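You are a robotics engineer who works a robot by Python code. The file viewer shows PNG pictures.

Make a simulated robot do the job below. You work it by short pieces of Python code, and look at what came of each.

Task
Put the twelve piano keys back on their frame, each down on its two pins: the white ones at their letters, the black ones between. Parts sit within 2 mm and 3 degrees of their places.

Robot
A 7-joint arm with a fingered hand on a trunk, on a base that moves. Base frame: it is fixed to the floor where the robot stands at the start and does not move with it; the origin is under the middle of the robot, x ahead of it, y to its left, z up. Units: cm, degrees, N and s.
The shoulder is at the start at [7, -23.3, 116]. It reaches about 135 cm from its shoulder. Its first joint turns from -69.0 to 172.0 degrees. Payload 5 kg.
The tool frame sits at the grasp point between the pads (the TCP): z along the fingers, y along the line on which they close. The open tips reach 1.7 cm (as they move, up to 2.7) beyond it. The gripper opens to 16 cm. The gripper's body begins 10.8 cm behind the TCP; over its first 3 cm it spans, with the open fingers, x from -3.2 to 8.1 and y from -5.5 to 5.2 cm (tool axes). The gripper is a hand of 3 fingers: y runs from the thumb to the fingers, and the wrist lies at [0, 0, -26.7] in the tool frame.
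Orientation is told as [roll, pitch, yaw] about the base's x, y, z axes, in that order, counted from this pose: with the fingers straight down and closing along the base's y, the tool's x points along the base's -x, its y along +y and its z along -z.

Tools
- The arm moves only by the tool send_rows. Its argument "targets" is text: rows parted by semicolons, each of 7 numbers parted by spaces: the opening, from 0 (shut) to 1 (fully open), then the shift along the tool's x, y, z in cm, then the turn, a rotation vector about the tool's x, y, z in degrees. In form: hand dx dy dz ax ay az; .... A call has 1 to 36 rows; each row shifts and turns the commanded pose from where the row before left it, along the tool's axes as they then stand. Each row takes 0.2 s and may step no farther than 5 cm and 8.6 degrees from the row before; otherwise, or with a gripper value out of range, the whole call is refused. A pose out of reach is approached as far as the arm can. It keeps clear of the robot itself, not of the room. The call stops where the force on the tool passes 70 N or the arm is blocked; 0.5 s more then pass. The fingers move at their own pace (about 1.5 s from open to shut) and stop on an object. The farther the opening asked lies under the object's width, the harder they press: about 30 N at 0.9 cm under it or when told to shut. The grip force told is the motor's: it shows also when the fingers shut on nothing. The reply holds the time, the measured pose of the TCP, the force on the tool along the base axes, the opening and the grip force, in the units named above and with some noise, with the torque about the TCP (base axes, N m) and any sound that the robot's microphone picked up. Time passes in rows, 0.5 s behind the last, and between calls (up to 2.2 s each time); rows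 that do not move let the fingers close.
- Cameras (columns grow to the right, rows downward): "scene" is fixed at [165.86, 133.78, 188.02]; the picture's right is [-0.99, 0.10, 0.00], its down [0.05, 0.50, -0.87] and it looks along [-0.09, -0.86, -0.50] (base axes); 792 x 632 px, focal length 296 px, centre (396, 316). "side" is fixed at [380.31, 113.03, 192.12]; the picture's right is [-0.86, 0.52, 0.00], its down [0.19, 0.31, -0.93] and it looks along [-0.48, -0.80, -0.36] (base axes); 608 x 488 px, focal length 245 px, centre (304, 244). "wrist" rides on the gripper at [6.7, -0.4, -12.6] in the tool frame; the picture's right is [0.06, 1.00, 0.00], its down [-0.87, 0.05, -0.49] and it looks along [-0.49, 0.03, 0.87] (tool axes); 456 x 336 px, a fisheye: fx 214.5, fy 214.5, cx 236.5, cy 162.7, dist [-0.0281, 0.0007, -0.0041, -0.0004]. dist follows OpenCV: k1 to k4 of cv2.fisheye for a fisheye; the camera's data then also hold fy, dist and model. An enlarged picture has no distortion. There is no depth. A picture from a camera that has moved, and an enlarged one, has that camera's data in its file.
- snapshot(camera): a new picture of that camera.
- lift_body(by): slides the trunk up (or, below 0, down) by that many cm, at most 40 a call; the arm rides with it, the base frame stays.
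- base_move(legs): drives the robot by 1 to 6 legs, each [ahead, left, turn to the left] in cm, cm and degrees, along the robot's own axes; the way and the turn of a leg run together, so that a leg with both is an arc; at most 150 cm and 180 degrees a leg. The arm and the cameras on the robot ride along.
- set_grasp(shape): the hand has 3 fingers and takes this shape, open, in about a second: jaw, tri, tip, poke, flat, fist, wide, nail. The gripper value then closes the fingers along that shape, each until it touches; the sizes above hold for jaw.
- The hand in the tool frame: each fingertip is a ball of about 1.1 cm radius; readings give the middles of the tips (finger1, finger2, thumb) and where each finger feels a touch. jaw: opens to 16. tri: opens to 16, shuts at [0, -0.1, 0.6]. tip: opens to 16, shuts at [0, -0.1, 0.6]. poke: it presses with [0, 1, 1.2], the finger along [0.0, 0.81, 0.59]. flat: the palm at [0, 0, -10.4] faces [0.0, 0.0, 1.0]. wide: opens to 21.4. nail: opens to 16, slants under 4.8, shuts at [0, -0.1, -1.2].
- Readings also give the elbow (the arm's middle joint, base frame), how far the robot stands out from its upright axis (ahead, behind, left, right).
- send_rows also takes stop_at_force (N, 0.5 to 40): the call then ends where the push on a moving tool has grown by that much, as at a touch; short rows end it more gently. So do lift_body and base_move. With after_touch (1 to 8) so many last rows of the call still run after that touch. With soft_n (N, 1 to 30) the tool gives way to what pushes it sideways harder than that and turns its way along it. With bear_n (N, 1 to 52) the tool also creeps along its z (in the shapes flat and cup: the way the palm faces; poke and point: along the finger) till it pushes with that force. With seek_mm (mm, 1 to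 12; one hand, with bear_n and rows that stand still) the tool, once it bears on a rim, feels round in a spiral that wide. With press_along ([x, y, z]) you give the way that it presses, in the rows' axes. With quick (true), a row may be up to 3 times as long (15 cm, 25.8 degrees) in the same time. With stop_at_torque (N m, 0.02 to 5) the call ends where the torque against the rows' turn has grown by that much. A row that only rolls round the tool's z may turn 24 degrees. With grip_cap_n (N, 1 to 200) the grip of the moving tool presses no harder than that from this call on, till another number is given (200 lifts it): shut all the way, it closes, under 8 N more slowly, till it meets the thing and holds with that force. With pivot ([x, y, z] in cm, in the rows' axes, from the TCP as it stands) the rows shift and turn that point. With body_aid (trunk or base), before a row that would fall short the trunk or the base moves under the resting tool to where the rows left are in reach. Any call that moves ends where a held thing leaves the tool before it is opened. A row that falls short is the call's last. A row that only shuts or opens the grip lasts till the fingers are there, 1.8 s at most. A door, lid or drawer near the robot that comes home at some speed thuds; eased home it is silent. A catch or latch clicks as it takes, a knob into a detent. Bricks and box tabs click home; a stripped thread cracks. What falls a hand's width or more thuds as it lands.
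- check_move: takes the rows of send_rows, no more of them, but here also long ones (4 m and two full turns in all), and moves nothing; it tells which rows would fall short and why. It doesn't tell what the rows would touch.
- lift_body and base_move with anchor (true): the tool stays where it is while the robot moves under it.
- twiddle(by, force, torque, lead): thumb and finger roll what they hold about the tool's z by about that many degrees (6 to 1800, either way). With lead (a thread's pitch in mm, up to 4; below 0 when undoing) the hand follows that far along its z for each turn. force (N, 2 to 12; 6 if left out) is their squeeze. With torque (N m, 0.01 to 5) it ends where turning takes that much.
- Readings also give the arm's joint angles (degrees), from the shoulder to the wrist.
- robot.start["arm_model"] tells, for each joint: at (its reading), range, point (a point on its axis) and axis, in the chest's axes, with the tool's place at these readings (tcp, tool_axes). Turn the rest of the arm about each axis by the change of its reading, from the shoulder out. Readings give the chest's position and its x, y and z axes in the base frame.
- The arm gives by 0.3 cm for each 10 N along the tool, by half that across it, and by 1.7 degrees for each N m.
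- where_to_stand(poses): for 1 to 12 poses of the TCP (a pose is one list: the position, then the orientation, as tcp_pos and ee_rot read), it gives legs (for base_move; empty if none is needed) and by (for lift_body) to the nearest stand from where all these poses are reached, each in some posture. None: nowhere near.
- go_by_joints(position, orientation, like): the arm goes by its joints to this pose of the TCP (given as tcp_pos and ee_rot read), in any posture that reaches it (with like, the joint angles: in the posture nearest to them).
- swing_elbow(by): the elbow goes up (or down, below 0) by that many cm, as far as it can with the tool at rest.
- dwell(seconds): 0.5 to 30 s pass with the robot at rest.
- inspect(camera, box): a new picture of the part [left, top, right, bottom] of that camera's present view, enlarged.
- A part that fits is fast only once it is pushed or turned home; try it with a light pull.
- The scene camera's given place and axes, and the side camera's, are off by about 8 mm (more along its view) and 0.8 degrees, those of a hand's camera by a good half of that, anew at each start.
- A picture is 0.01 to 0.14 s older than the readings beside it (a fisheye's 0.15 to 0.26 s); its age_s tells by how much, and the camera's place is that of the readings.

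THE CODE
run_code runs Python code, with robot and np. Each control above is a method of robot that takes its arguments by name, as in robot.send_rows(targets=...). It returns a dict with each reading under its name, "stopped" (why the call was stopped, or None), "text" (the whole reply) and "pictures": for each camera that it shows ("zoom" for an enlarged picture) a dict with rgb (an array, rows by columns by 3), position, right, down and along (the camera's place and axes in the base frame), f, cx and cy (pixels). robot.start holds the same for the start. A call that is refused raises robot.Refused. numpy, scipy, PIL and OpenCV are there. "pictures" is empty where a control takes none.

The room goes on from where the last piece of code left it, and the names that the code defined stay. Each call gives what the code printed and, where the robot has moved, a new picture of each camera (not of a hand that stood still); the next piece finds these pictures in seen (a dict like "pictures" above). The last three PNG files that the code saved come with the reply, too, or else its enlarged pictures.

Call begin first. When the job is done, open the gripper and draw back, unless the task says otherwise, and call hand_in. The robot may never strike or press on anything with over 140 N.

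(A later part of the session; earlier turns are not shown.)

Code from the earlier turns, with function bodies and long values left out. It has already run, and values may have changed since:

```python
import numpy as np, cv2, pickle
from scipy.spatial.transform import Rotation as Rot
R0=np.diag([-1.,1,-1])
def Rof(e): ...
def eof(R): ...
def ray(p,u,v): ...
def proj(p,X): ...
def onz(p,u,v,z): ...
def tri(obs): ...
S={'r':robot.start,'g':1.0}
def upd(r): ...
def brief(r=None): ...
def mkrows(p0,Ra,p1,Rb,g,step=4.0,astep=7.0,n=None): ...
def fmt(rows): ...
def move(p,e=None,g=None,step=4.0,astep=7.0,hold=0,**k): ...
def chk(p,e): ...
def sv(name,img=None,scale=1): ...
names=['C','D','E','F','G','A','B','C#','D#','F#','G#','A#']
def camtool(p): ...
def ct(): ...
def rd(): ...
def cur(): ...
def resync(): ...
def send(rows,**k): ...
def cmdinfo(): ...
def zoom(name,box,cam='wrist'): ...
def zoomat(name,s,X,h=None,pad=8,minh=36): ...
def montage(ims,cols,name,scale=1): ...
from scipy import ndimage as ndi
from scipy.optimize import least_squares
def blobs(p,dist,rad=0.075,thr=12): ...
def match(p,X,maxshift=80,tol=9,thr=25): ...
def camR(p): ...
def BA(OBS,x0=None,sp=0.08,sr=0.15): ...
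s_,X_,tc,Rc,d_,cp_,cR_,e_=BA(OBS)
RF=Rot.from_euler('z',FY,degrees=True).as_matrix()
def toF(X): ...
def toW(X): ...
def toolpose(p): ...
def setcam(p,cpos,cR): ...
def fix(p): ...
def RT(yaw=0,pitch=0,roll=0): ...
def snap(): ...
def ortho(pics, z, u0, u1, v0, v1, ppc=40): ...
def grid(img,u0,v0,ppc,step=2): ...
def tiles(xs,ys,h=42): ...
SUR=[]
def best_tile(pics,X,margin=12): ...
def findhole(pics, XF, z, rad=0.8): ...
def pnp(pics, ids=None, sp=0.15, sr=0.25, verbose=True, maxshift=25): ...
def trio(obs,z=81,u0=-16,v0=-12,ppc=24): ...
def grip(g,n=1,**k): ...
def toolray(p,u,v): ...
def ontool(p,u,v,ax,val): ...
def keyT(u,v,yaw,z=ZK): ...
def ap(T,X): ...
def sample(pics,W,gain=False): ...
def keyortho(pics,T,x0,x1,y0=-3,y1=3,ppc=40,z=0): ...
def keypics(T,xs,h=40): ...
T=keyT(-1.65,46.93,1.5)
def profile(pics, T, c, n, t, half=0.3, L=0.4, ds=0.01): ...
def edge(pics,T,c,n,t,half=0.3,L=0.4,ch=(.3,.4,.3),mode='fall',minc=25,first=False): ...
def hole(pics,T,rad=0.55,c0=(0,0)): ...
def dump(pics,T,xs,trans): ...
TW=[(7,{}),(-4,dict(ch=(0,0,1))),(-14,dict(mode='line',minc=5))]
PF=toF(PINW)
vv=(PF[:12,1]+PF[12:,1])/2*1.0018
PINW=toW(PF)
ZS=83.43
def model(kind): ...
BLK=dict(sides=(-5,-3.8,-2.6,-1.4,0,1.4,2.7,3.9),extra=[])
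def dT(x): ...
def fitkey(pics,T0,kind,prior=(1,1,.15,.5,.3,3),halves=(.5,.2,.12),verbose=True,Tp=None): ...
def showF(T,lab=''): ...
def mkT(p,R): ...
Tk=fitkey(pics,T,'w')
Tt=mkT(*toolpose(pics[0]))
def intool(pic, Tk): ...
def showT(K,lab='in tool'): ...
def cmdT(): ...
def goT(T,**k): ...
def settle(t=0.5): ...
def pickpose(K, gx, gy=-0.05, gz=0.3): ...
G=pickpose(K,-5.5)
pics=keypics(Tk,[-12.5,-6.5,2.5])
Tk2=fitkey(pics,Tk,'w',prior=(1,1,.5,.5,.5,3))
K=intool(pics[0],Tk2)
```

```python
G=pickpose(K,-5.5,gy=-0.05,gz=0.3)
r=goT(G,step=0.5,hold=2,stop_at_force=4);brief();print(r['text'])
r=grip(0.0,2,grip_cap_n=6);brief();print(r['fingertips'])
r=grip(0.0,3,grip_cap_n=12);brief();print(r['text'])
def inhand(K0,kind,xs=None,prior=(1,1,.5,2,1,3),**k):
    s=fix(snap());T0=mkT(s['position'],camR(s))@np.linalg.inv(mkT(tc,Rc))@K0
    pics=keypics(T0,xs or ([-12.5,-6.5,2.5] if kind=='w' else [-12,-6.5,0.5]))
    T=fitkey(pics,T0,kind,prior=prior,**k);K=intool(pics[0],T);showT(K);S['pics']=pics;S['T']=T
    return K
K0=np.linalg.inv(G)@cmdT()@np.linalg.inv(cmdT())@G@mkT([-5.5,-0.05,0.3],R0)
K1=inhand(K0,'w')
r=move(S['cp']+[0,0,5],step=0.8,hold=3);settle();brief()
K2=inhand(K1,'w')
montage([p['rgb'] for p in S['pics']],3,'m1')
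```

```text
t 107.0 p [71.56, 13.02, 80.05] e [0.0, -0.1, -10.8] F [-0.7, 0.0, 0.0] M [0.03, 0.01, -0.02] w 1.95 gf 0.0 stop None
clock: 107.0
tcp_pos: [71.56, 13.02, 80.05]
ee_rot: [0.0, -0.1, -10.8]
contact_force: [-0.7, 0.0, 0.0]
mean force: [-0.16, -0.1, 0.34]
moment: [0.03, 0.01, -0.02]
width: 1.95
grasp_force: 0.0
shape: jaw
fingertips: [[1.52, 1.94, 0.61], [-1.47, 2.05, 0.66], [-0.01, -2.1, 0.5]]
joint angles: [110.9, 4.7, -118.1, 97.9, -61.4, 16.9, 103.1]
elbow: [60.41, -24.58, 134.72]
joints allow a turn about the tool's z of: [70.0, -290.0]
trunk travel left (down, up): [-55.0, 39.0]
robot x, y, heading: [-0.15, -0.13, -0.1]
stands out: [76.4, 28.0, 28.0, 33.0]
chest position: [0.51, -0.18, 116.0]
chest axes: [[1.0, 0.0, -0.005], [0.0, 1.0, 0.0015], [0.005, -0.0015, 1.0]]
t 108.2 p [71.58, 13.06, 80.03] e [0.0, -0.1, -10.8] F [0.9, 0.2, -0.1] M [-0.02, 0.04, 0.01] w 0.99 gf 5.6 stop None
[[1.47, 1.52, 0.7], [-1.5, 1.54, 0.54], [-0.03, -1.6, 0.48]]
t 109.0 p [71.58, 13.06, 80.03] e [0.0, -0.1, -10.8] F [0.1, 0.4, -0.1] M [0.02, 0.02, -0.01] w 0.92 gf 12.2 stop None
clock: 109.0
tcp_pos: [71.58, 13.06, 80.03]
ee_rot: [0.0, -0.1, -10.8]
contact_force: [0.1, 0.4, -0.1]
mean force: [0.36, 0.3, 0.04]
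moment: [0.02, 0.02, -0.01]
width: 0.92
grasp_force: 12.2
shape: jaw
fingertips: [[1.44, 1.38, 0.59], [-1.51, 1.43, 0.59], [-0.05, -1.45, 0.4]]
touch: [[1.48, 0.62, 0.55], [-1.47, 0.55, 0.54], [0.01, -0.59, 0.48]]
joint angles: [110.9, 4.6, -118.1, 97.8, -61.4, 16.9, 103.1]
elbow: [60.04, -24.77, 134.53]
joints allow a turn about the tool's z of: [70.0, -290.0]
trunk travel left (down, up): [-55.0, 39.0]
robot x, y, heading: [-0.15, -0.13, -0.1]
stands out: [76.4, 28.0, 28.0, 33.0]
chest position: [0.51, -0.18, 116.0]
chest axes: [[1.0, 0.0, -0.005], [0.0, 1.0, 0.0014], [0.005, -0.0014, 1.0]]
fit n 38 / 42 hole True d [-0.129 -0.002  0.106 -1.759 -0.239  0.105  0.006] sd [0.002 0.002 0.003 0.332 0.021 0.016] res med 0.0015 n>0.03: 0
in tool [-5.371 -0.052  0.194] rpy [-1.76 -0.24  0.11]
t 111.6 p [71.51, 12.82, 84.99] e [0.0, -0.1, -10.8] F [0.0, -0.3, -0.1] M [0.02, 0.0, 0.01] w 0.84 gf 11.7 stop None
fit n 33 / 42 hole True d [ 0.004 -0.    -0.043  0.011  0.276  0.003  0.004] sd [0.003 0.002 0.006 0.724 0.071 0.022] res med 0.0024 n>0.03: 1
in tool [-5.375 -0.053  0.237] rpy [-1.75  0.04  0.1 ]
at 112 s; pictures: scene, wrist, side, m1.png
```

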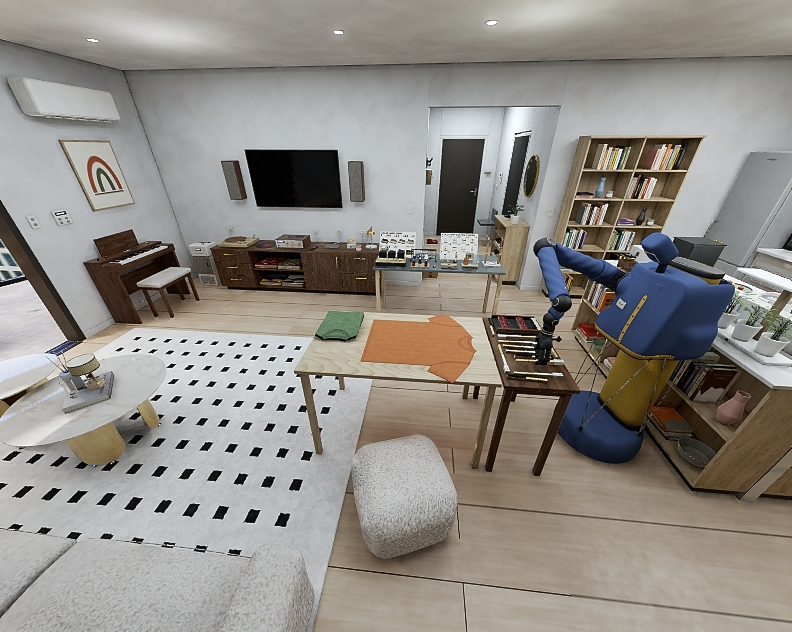

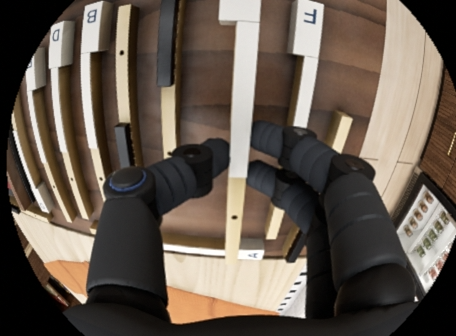

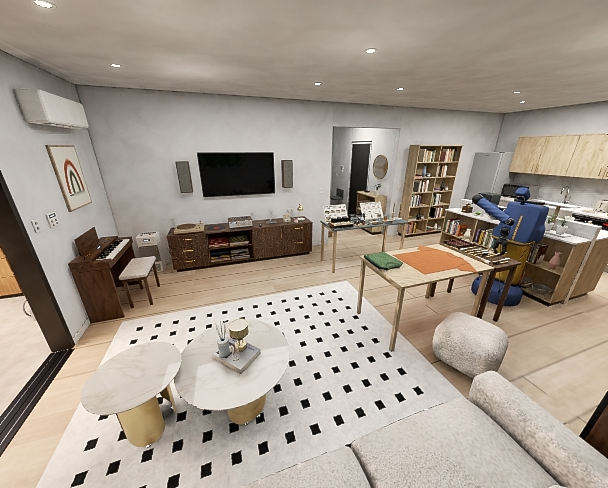

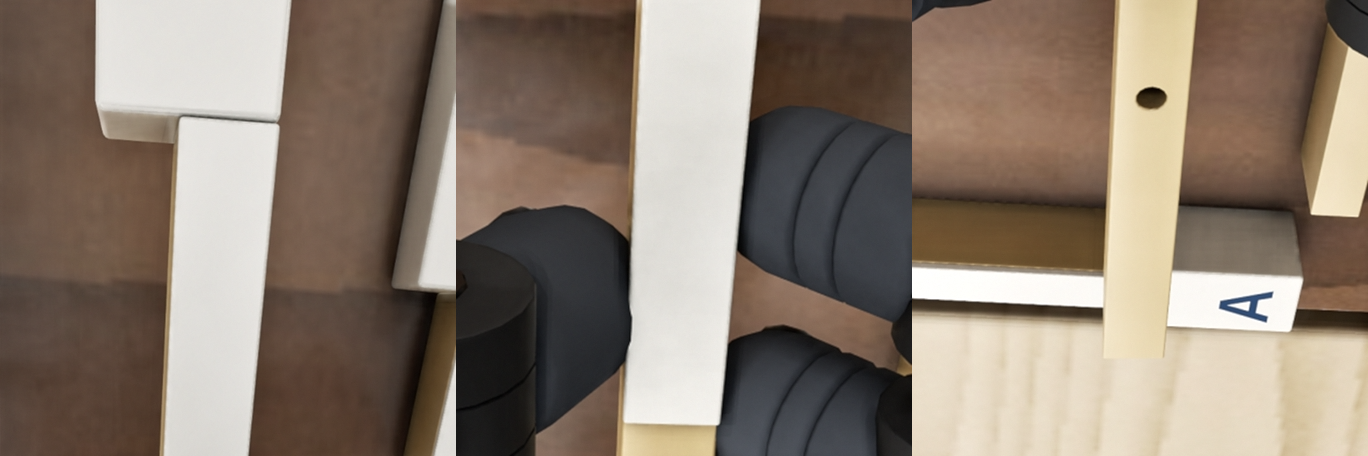

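```python
def seatT(n,h=0,pitch=0,yaw=0):
    i=names.index(n);T=keyT(PF[12+i,0],PF[12+i,1],yaw,ZS+h)
    if pitch: # about the balance hole's lower mouth; negative = front down
        T=T@mkT([0,0,-2],np.eye(3))@dT(np.array([0,0,0,0,pitch,0.]))@mkT([0,0,2],np.eye(3))
    return T
def framepics(s=None,v0=0):
    s=s or fix(snap());out=[]
    for u,z in((-10.8,82.4),(1.2,83.9)):
        for v in((-5.8,0,5.8) if u<0 else (-4.3,4.3)):
            uv=proj(s,toW([u,v,z]));h=45
            if not(-10<uv[1]<300 and 40<uv[0]<416): continue
            uv[1]=np.clip(uv[1],h,336-h);uv[0]=np.clip(uv[0],h,456-h)
            out.append(fix(zoom(None,[uv[0]-h,uv[1]-h,uv[0]+h,uv[1]+h])))
    return out
def pinobs(pics,ids,win=0.25):
    ob=[]
    for p in pics:
        uv=proj(p,PINW[ids]);dep=(PINW[ids]-p['position'])@p['along'];ok=(uv.min(1)>6)&(uv.max(1)<450)
        if not ok.any(): continue
        B=blobs(p,np.mean(dep[ok]),thr=18)
        for i,q,dd in zip(ids[ok],uv[ok],dep[ok]):
            for b in B:
                if np.hypot(*(b[:2]-q))<win*p['f']/dd: ob.append((i,(b[0]-p['cx'])/p['f'],(b[1]-p['cy'])/p['f'],b[2]))
    return np.array(ob).reshape(-1,4)
def pnp(pics,ids=None,sp=0.1,sr=0.15,verbose=True):
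    ids=np.arange(24) if ids is None else np.array(ids)
    c0=pics[0]['position'];Rr=camR(pics[0]);ob=pinobs(pics,ids,0.3)
    X=PINW[ob[:,0].astype(int)]
    def res(x):
        R=Rot.from_rotvec(x[3:],degrees=True).as_matrix()@Rr;Y=(X-c0-x[:3])@R
        return (Y[:,:2]/Y[:,2:]-ob[:,1:3])
    x=np.zeros(6)
    for sg in(0.004,0.0015,0.0005):
        def f(x):
            e=res(x)/sg;e=e/(1+(e**2).sum(1,keepdims=True)/2)**0.45
            return np.r_[e.ravel(),x[:3]/sp,x[3:]/sr]
        s=least_squares(f,x);x=s.x
    e=np.linalg.norm(res(x),axis=1)*1000;inl=sorted(set(ob[e<1.2,0].astype(int)))
    if verbose: print('pnp obs',len(ob),'inl front',sum(i<12 for i in inl),'back',sum(i>=12 for i in inl),'d',x.round(3),'res',np.median(e).round(2))
    S['pn']=(ob,e)
    return mkT(c0+x[:3],Rot.from_rotvec(x[3:],degrees=True).as_matrix()@Rr)
TC=mkT(tc,Rc)
def report(T,n):
    D=np.linalg.inv(seatT(n))@T;fl=-11.5 if len(n)==1 else -12.5
    print(n,'vs seat: balance mouth',(ap(D,[0,0,-2])-[0,0,-2]).round(3),'front mouth',(ap(D,[fl,0,-2])-[fl,0,-2]).round(3),'rpy',Rot.from_matrix(D[:3,:3]).as_euler('xyz',degrees=True).round(2))
def measure(n,K,refit=True,ids=None):
    kind='w' if len(n)==1 else 'b'
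    if refit: K=inhand(K,kind,prior=(.1,.1,.1,1,.5,.5),halves=(.15,.1))
    fp=framepics();Tc=pnp(fp,ids);S['fp']=[setcam(p,Tc[:3,3],Tc[:3,:3]) for p in fp]
    T=Tc@np.linalg.inv(TC)@K;report(T,n);return K,T
Td=seatT('C',5.5)@np.linalg.inv(K2)
move(S['cp']+[0,0,4],step=2)
goT(Td,step=3)
goT(seatT('C',3.1)@np.linalg.inv(K2),step=1,hold=3);settle();brief();cmdinfo()
K,T=measure('C',K2)
montage([p['rgb'] for p in S['fp']],3,'m1')
```

```text
t 117.6 p [64.81, -25.74, 86.87] e [1.4, 0.1, -12.3] F [-0.9, 0.0, -0.7] M [-0.01, -0.02, -0.02] w 0.84 gf 11.7 stop None
cmd [ 64.84 -25.76  86.76] [  1.75  -0.04 -12.18] rd-cmd [-0.03  0.02  0.11] [-0.31  0.21 -0.12]
fit n 32 / 42 hole True d [ 0.014 -0.004  0.01  -0.204 -0.103 -0.045  0.004] sd [0.003 0.002 0.006 0.614 0.071 0.021] res med 0.0023 n>0.03: 1
in tool [-5.39  -0.057  0.227] rpy [-1.95 -0.07  0.06]
pnp obs 24 inl front 10 back 3 d [ 0.031  0.082  0.061 -0.037  0.028 -0.059] res 0.43
C vs seat: balance mouth [0.01  0.026 3.243] front mouth [0.01  0.059 3.229] rpy [-0.61 -0.07 -0.17]
at 118 s; pictures: scene, wrist, side, m1.png
```

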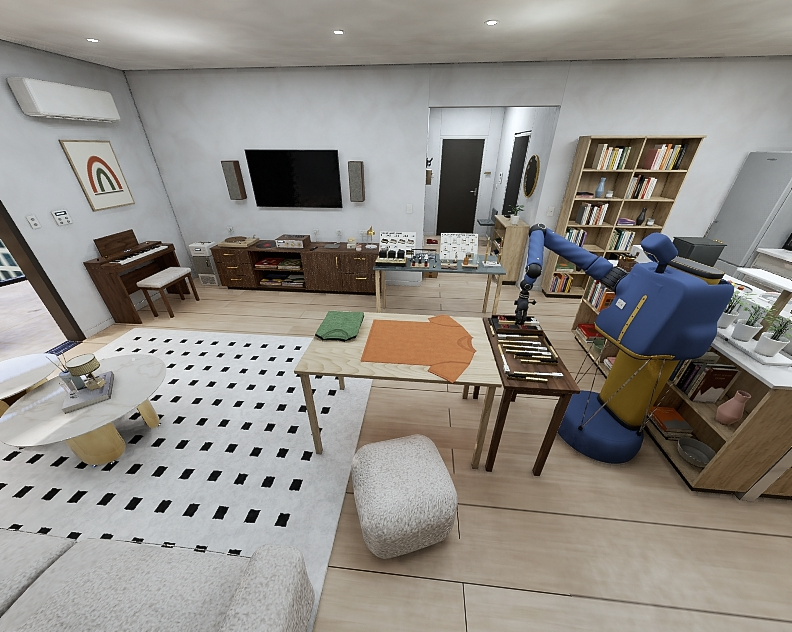

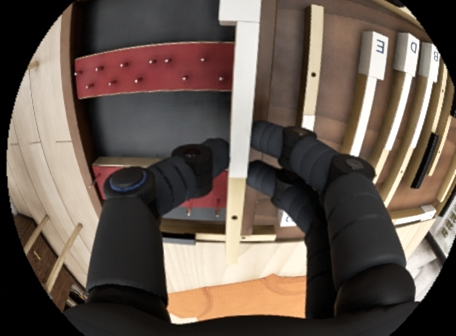

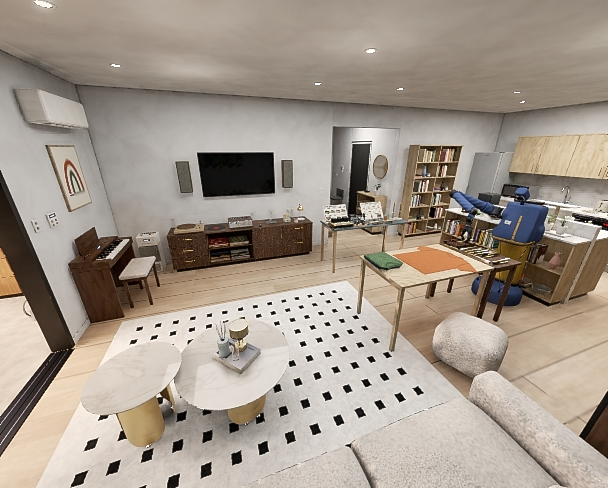

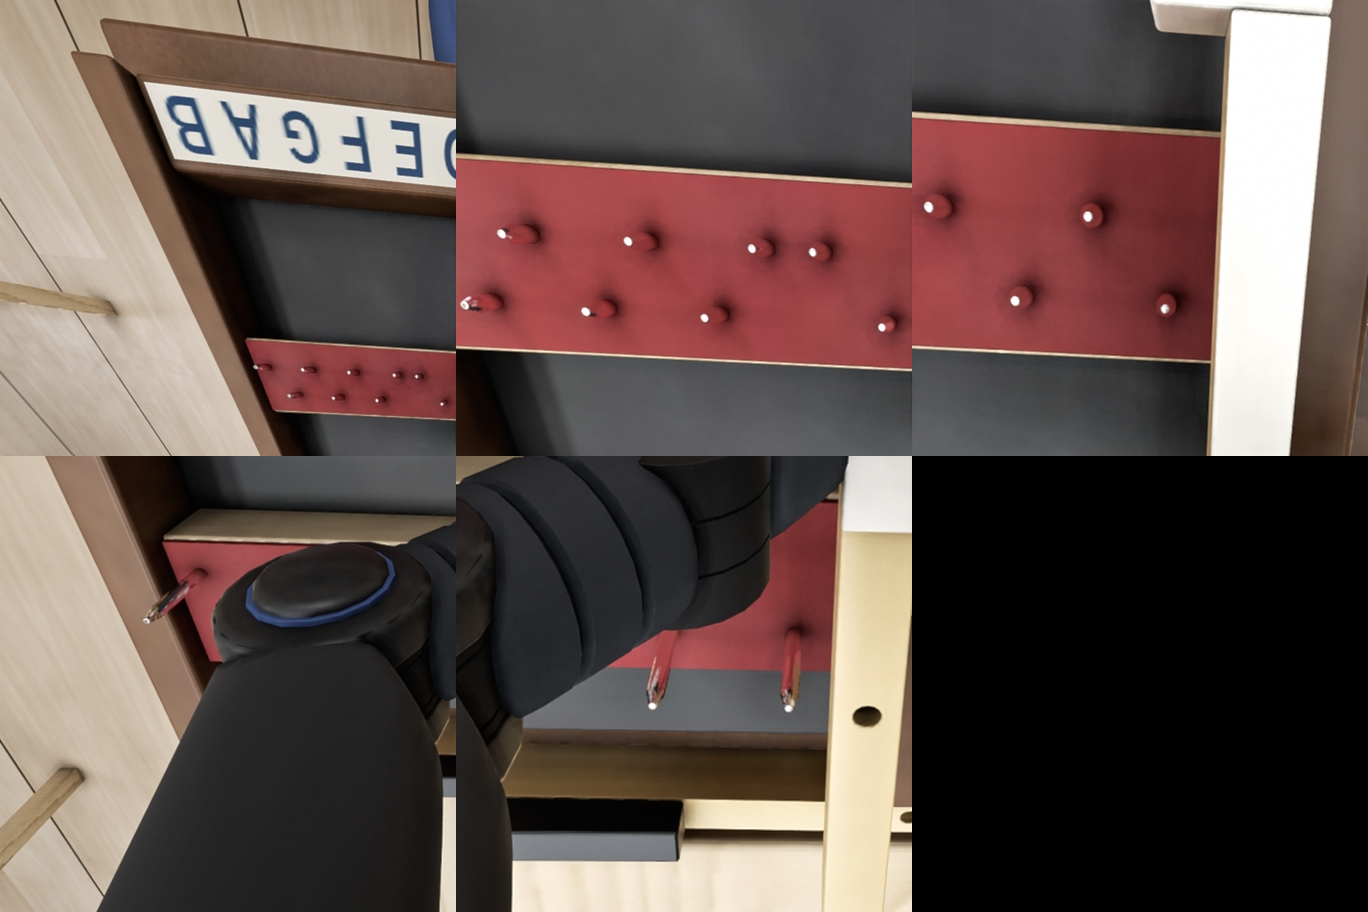

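```python
def correct(T,Tdes,step=0.4,hold=3,rot=1.0,**k):
    Cn=Tdes@np.linalg.inv(T)@cmdT()
    r=goT(Cn,step=step,hold=hold,**k);print('  F',r.get('mean force'),'M',r['moment'],'w',r['width'],r['stopped']);return r
correct(T,seatT('C',2.75));K,T=measure('C',K)
correct(T,seatT('C',1.4),step=0.25,stop_at_force=3);K,T=measure('C',K)
```

```text
F [-0.03, -0.22, -0.4] M [0.03, 0.02, 0.01] w 0.84 None
fit n 34 / 42 hole True d [-0.003 -0.022  0.028  0.046 -0.284 -0.21   0.004] sd [0.003 0.002 0.006 0.619 0.072 0.021] res med 0.0022 n>0.03: 3
in tool [-5.387 -0.078  0.198] rpy [-1.91 -0.36 -0.14]
pnp obs 22 inl front 10 back 3 d [ 0.034  0.119  0.074 -0.033  0.113 -0.018] res 0.21
C vs seat: balance mouth [0.002 0.012 2.696] front mouth [0.002 0.08  2.679] rpy [ 0.48 -0.08 -0.34]
  F [0.99, 0.26, 0.33] M [-0.01, -0.01, 0.01] w 0.84 None
fit n 33 / 42 hole True d [-0.004  0.016  0.084  0.157 -0.877  0.168  0.005] sd [0.003 0.002 0.006 0.63  0.073 0.019] res med 0.0020 n>0.03: 1
in tool [-5.382 -0.059  0.114] rpy [-1.75 -1.23  0.06]
pnp obs 22 inl front 9 back 4 d [ 0.019  0.125  0.06  -0.048  0.044 -0.04 ] res 0.34
C vs seat: balance mouth [-0.048 -0.048  1.503] front mouth [-0.047 -0.018  1.308] rpy [ 0.21 -0.97 -0.15]
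at 121 s; pictures: scene, wrist, side, 277_zoom.png, 278_zoom.png, 279_zoom.png
```

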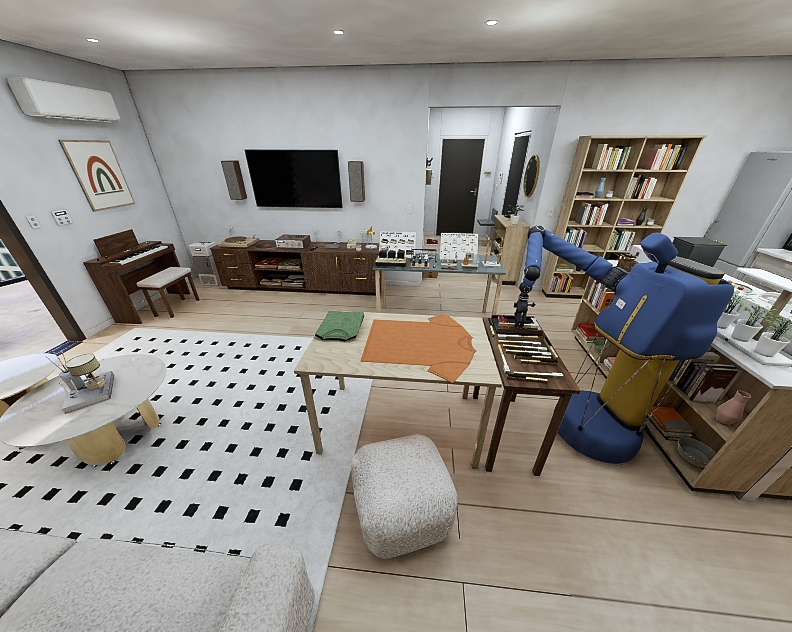

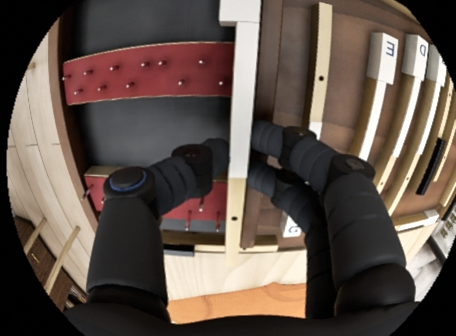

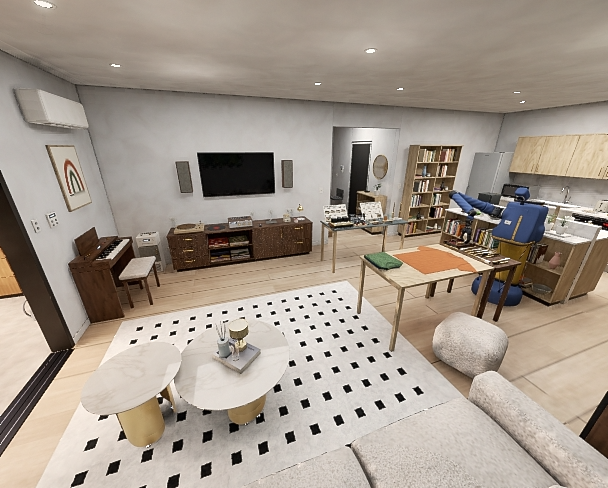

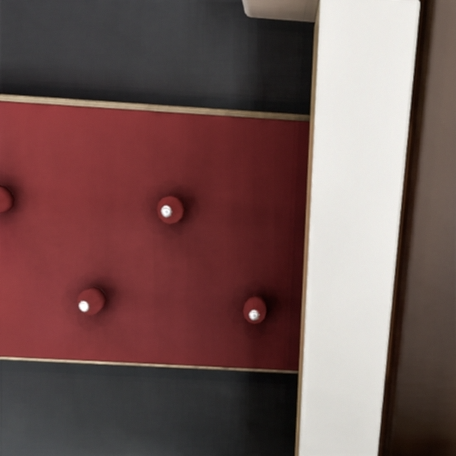

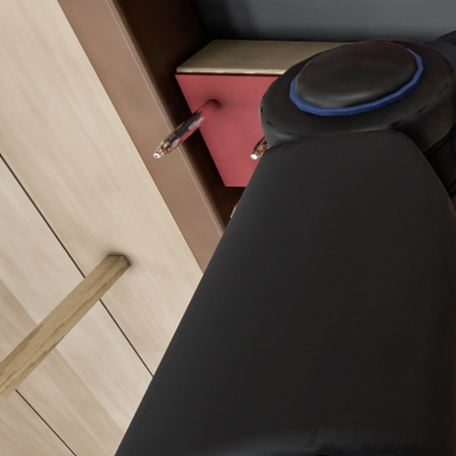

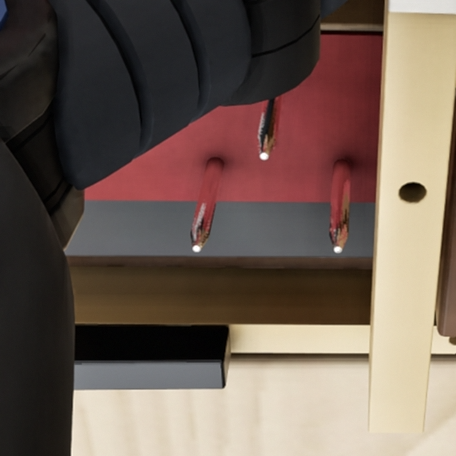

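```python
correct(T,seatT('C',0.25,pitch=-0.3),step=0.2,stop_at_force=4);K,T=measure('C',K);print(S['r'].get('touch'))
montage([p['rgb'] for p in S['pics']],3,'m1')
```

```text
STOPPED stopped in row 7: the force on the tool changed by as much as was asked; the commanded pose now lies on the row's line, as far along as the tool got
  F None M [0.03, -0.01, -0.01] w 0.85 stopped in row 7: the force on the tool changed by as much as was asked; the commanded pose now lies on the row's line, as far along as the tool got
fit n 33 / 42 hole True d [-0.    -0.072 -0.028  0.038  0.28  -0.621  0.005] sd [0.003 0.002 0.006 0.625 0.071 0.022] res med 0.0019 n>0.03: 1
in tool [-5.382 -0.132  0.14 ] rpy [-1.7  -0.97 -0.57]
pnp obs 27 inl front 8 back 7 d [ 0.009  0.128  0.049 -0.012  0.104 -0.059] res 0.56
C vs seat: balance mouth [-0.048 -0.011  0.432] front mouth [-0.048  0.046  0.395] rpy [-0.29 -0.18 -0.28]
[[1.51, 0.59, 0.56], [-1.55, 0.66, 0.55], [0.1, -0.63, 0.51]]
at 123 s; pictures: scene, wrist, side, m1.png
```

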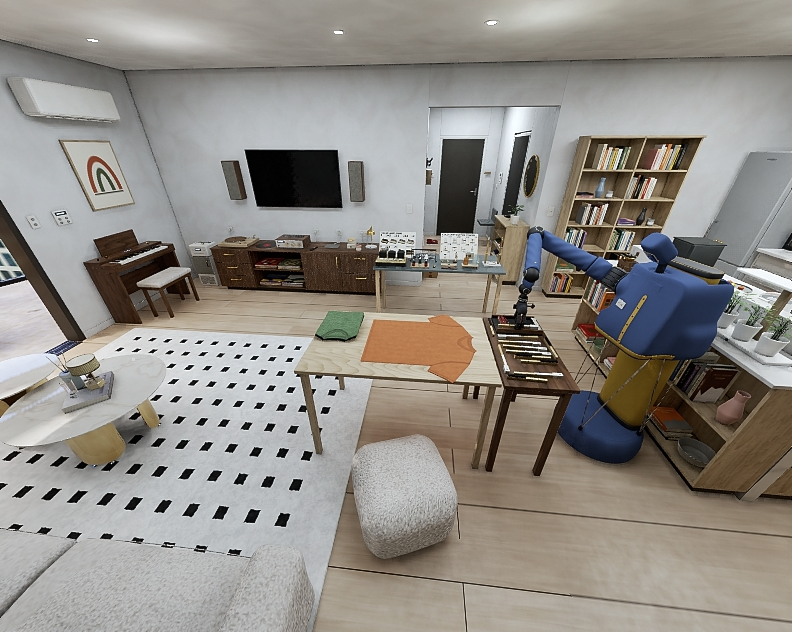

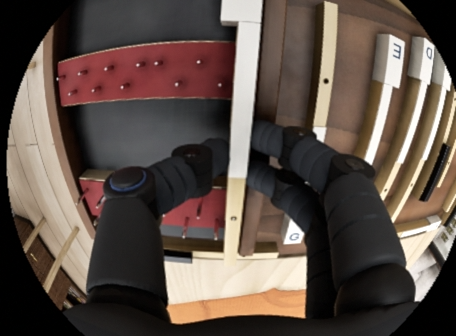

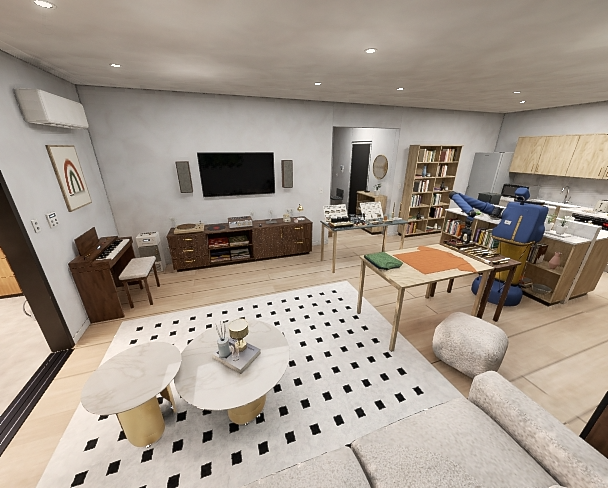

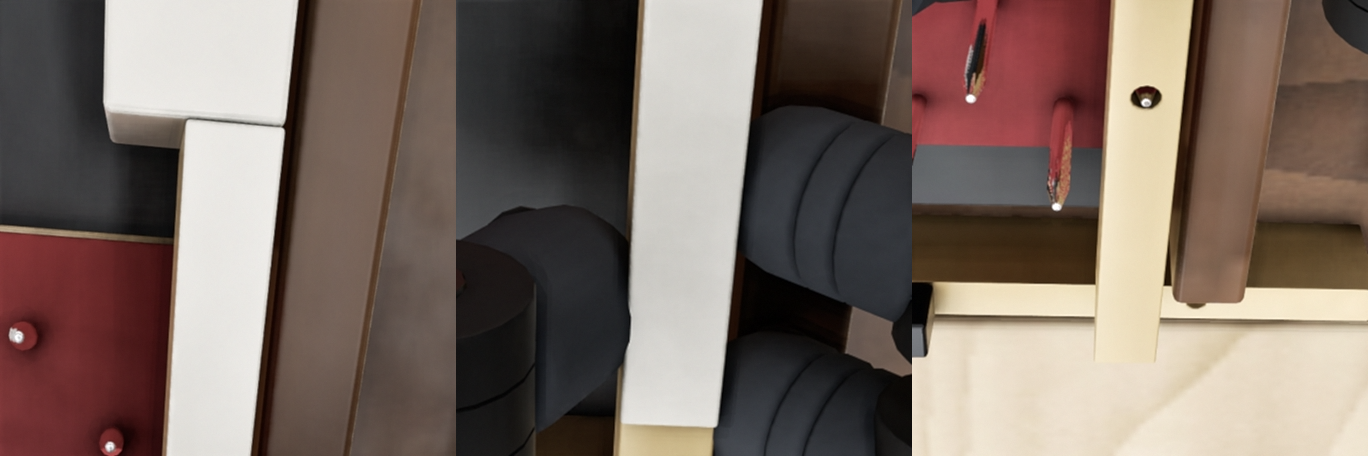

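```python
print(S['r']['text']);r=settle();print(r['mean force'])
r=grip(0.125,3);brief()
move(S['cp']+[0,0,4],step=1,hold=3);settle()
def placed(n,ids=None):
    kind='w' if len(n)==1 else 'b'
    fp=framepics();Tc=pnp(fp,ids);S['fp']=[setcam(p,Tc[:3,3],Tc[:3,:3]) for p in fp]
    pics=[setcam(p,Tc[:3,3],Tc[:3,:3]) for p in keypics(seatT(n),[-12.5,-6.5,2.5] if kind=='w' else [-12,-6.5,0.5])];S['pics']=pics
    T=fitkey(pics,seatT(n),kind,prior=(.2,.2,.5,1,3,1));report(T,n);return T
T=placed('C');montage([p['rgb'] for p in S['pics']],3,'m1')
```

```text
clock: 122.7
tcp_pos: [64.83, -25.84, 84.06]
ee_rot: [1.5, 0.7, -11.7]
contact_force: [0.4, -0.4, -0.6]
moment: [0.03, -0.01, -0.01]
width: 0.85
grasp_force: 12.1
shape: jaw
fingertips: [[1.44, 1.38, 0.59], [-1.51, 1.43, 0.59], [0.07, -1.46, 0.5]]
touch: [[1.51, 0.59, 0.56], [-1.55, 0.66, 0.55], [0.1, -0.63, 0.51]]
joint angles: [121.2, 44.8, -126.7, 121.7, -66.0, 12.0, 84.1]
elbow: [43.93, -60.94, 135.55]
joints allow a turn about the tool's z of: [90.0, -260.0]
trunk travel left (down, up): [-54.9, 39.1]
robot x, y, heading: [-0.15, -0.13, -0.1]
stands out: [70.4, 28.0, 28.0, 71.0]
chest position: [0.58, -0.52, 115.77]
chest axes: [[1.0, 0.0, -0.0041], [0.0, 1.0, 0.0043], [0.0041, -0.0043, 1.0]]
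stopped in row 7: the force on the tool changed by as much as was asked; the commanded pose now lies on the row's line, as far along as the tool got
[0.29, -0.29, -0.43]
t 124.8 p [64.83, -25.82, 84.04] e [1.5, 0.7, -11.7] F [0.1, 0.1, 0.6] M [0.05, -0.02, 0.0] w 1.88 gf 0.1 stop None
pnp obs 21 inl front 10 back 3 d [-0.003  0.139  0.097 -0.031  0.023 -0.023] res 0.18
fit n 38 / 42 hole False d [ 0.01  -0.039  0.094  0.143 -0.765 -0.481  0.007] sd [0.002 0.002 0.004 0.45  0.033 0.019] res med 0.0035 n>0.03: 2
C vs seat: balance mouth [ 0.037 -0.034  0.094] front mouth [ 0.038  0.063 -0.06 ] rpy [ 0.15 -0.76 -0.48]
at 127 s; pictures: scene, wrist, side, m1.png
```

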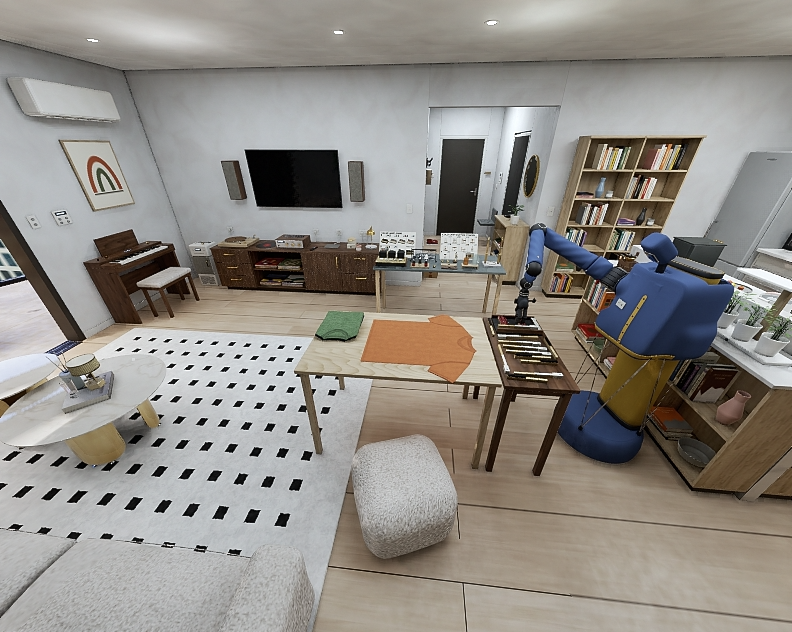

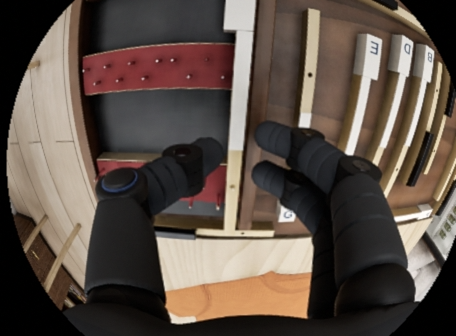

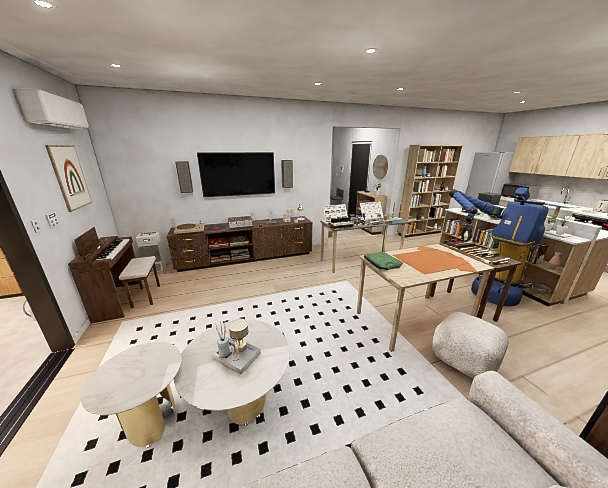

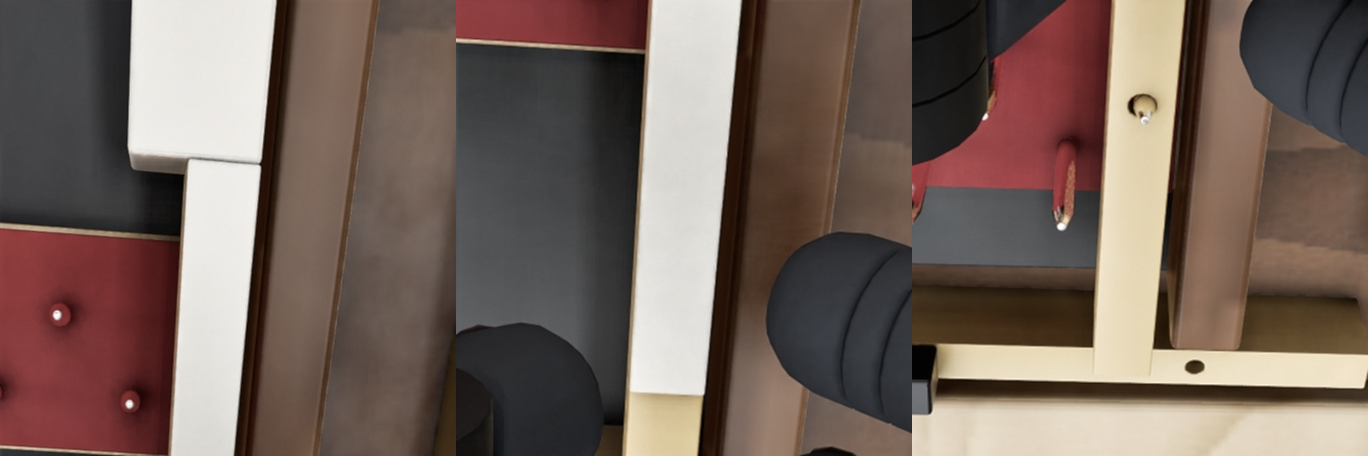

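```python
def press(n,u=-3.3,force=5,top=None,dv=0):
    i=names.index(n);top=top or (ZS+0.2 if len(n)==1 else ZS+1.2)
    v=PF[i,1]+dv
    move(toW([u,v,max(top+4,toF(S['cp'])[2])]),RT(0),g=S['g'],step=2)
    grip(0.01,2)
    move(toW([u,v,top+2.4]),RT(0),step=1,hold=1)
    r=move(toW([u,v,top+1.0]),RT(0),step=0.15,stop_at_force=force)
    r=settle();print('press z',round(r['tcp_pos'][2]-top,2),'F',r['mean force'],'touch',r.get('touch'))
    move(toW([u,v,top+4]),RT(0),step=1)
def viewpose(n,z=88.0,u=-5.4,g=0.2):
    move(toW([u,PF[names.index(n),1],z]),RT(0),g=g,step=2,hold=4);settle()
press('C')
viewpose('C')
T=placed('C');montage([p['rgb'] for p in S['pics']],3,'m1')
```

```text
STOPPED stopped in row 6: the force on the tool changed by as much as was asked; the commanded pose now lies on the row's line, as far along as the tool got
press z 1.94 F [0.1, 0.35, 1.44] touch None
pnp obs 22 inl front 10 back 4 d [-0.01   0.05   0.125 -0.027  0.029  0.001] res 0.15
fit n 39 / 42 hole False d [ 0.006 -0.053  0.069  0.357 -0.761 -0.49   0.015] sd [0.002 0.002 0.004 0.421 0.032 0.019] res med 0.0012 n>0.03: 2
C vs seat: balance mouth [ 0.032 -0.04   0.07 ] front mouth [ 0.034  0.058 -0.083] rpy [ 0.36 -0.76 -0.49]
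at 136 s; pictures: scene, wrist, side, m1.png
```

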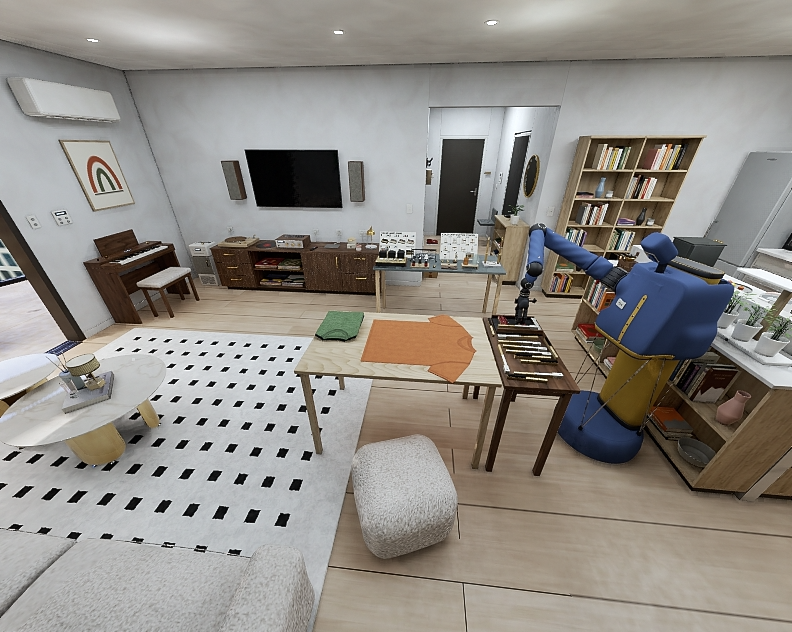

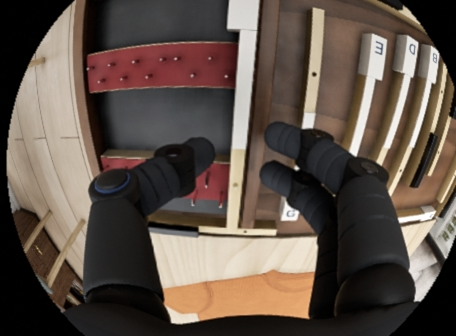

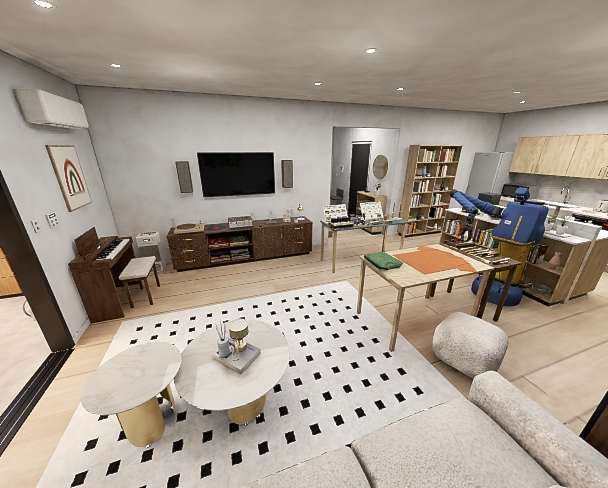

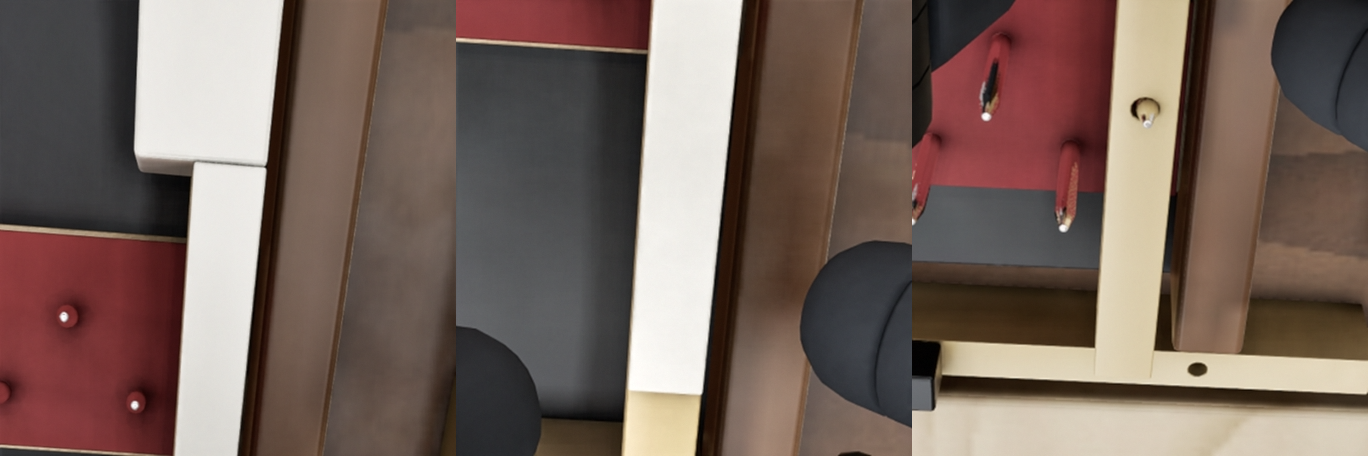

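```python
def fitkey(pics,T0,kind,prior=(1,1,.15,.5,.3,3),halves=(.5,.2,.12),verbose=True,Tp=None,skip=None):
    views=pics if isinstance(pics[0],list) else [pics]
    T=T0.copy();Tp=T0 if Tp is None else Tp
    for half in halves:
        ob=[]
        for pics in views:
            for c,n,t,kw,sg in model(kind):
                if skip and skip(c,n): continue
                kw=dict(kw)
                if half>.3 and 'first' in kw: kw['first']=False
                e=edge(pics,T,c,n,t,half=half,**kw)
                if e: ob.append((np.r_[c,n,e[1],e[2],sg*(3 if half>.3 else 1),abs(n[1])]))
            h=None if (skip and skip([0,0,0],[0,0,1])) else hole(pics,T,rad=.45+half)
            if h:
                for n in([1,0,0],[0,1,0]): ob.append(np.r_[0,0,0,n,h[1],h[2],0.004*(3 if half>.3 else 1),0])
        ob=np.array(ob)
        def res(x):
            Ti=np.linalg.inv(Tp@dT(x[:6]));q=ap(Ti,ob[:,6:9]);o=ap(Ti,ob[:,9:12]);d=q-o
            X=o+d*((ob[:,2]-o[:,2])/d[:,2])[:,None]
            return ((X-ob[:,:3])*ob[:,3:6]).sum(1)-x[6]*ob[:,13]
        def f(x):
            e=res(x)/ob[:,12];e=e/(1+e**2/4)**0.4
            return np.r_[e,x[:6]/np.array(prior),(x[6]-0.006)/0.004]
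        D=np.linalg.inv(Tp)@T;x0=np.r_[D[:3,3],Rot.from_matrix(D[:3,:3]).as_rotvec(degrees=True),0.006]
        s0=least_squares(lambda x:np.r_[res(x)/ob[:,12],x[:6]/np.array(prior),(x[6]-0.006)/0.004],x0,loss='soft_l1',f_scale=2)
        s=least_squares(f,s0.x);T=Tp@dT(s.x[:6])
    e=res(s.x);sd=np.sqrt(np.diag(np.linalg.inv(s.jac.T@s.jac)))
    if verbose: print('fit n',len(ob),'hole',h is not None,'d',s.x[:7].round(3),'sd',sd[:6].round(2),'res %.4f out %d'%(np.median(abs(e)),(abs(e)>.03).sum()))
    S['lastres']=np.c_[ob[:,:5],e]
    return T
v1=S['pics']
move(toW([-1,-3,92]),RT(0,12),g=0.7,step=3,hold=4);settle()
fp=framepics();Tc=pnp(fp)
v2=[setcam(p,Tc[:3,3],Tc[:3,:3]) for p in keypics(seatT('C'),[-12.5,-6.5,2.5])]
norear=lambda c,n:(c[0]==7 or n[2]==1)
T=fitkey([v1,v2],seatT('C'),'w',prior=(.2,.2,.5,1,3,1),halves=(.2,.12),skip=norear);report(T,'C')
montage([p['rgb'] for p in v2],3,'m1')
```

```text
pnp obs 30 inl front 11 back 10 d [ 0.025  0.068  0.056 -0.084  0.09   0.04 ] res 0.38
fit n 64 hole False d [ 0.022 -0.05   0.034 -0.985  0.006 -0.442  0.013] sd [0.   0.   0.01 0.4  0.04 0.02] res 0.0030 out 1
C vs seat: balance mouth [ 0.022 -0.084  0.034] front mouth [0.022 0.005 0.034] rpy [-0.98  0.   -0.44]
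at 139 s; pictures: scene, wrist, side, m1.png
```

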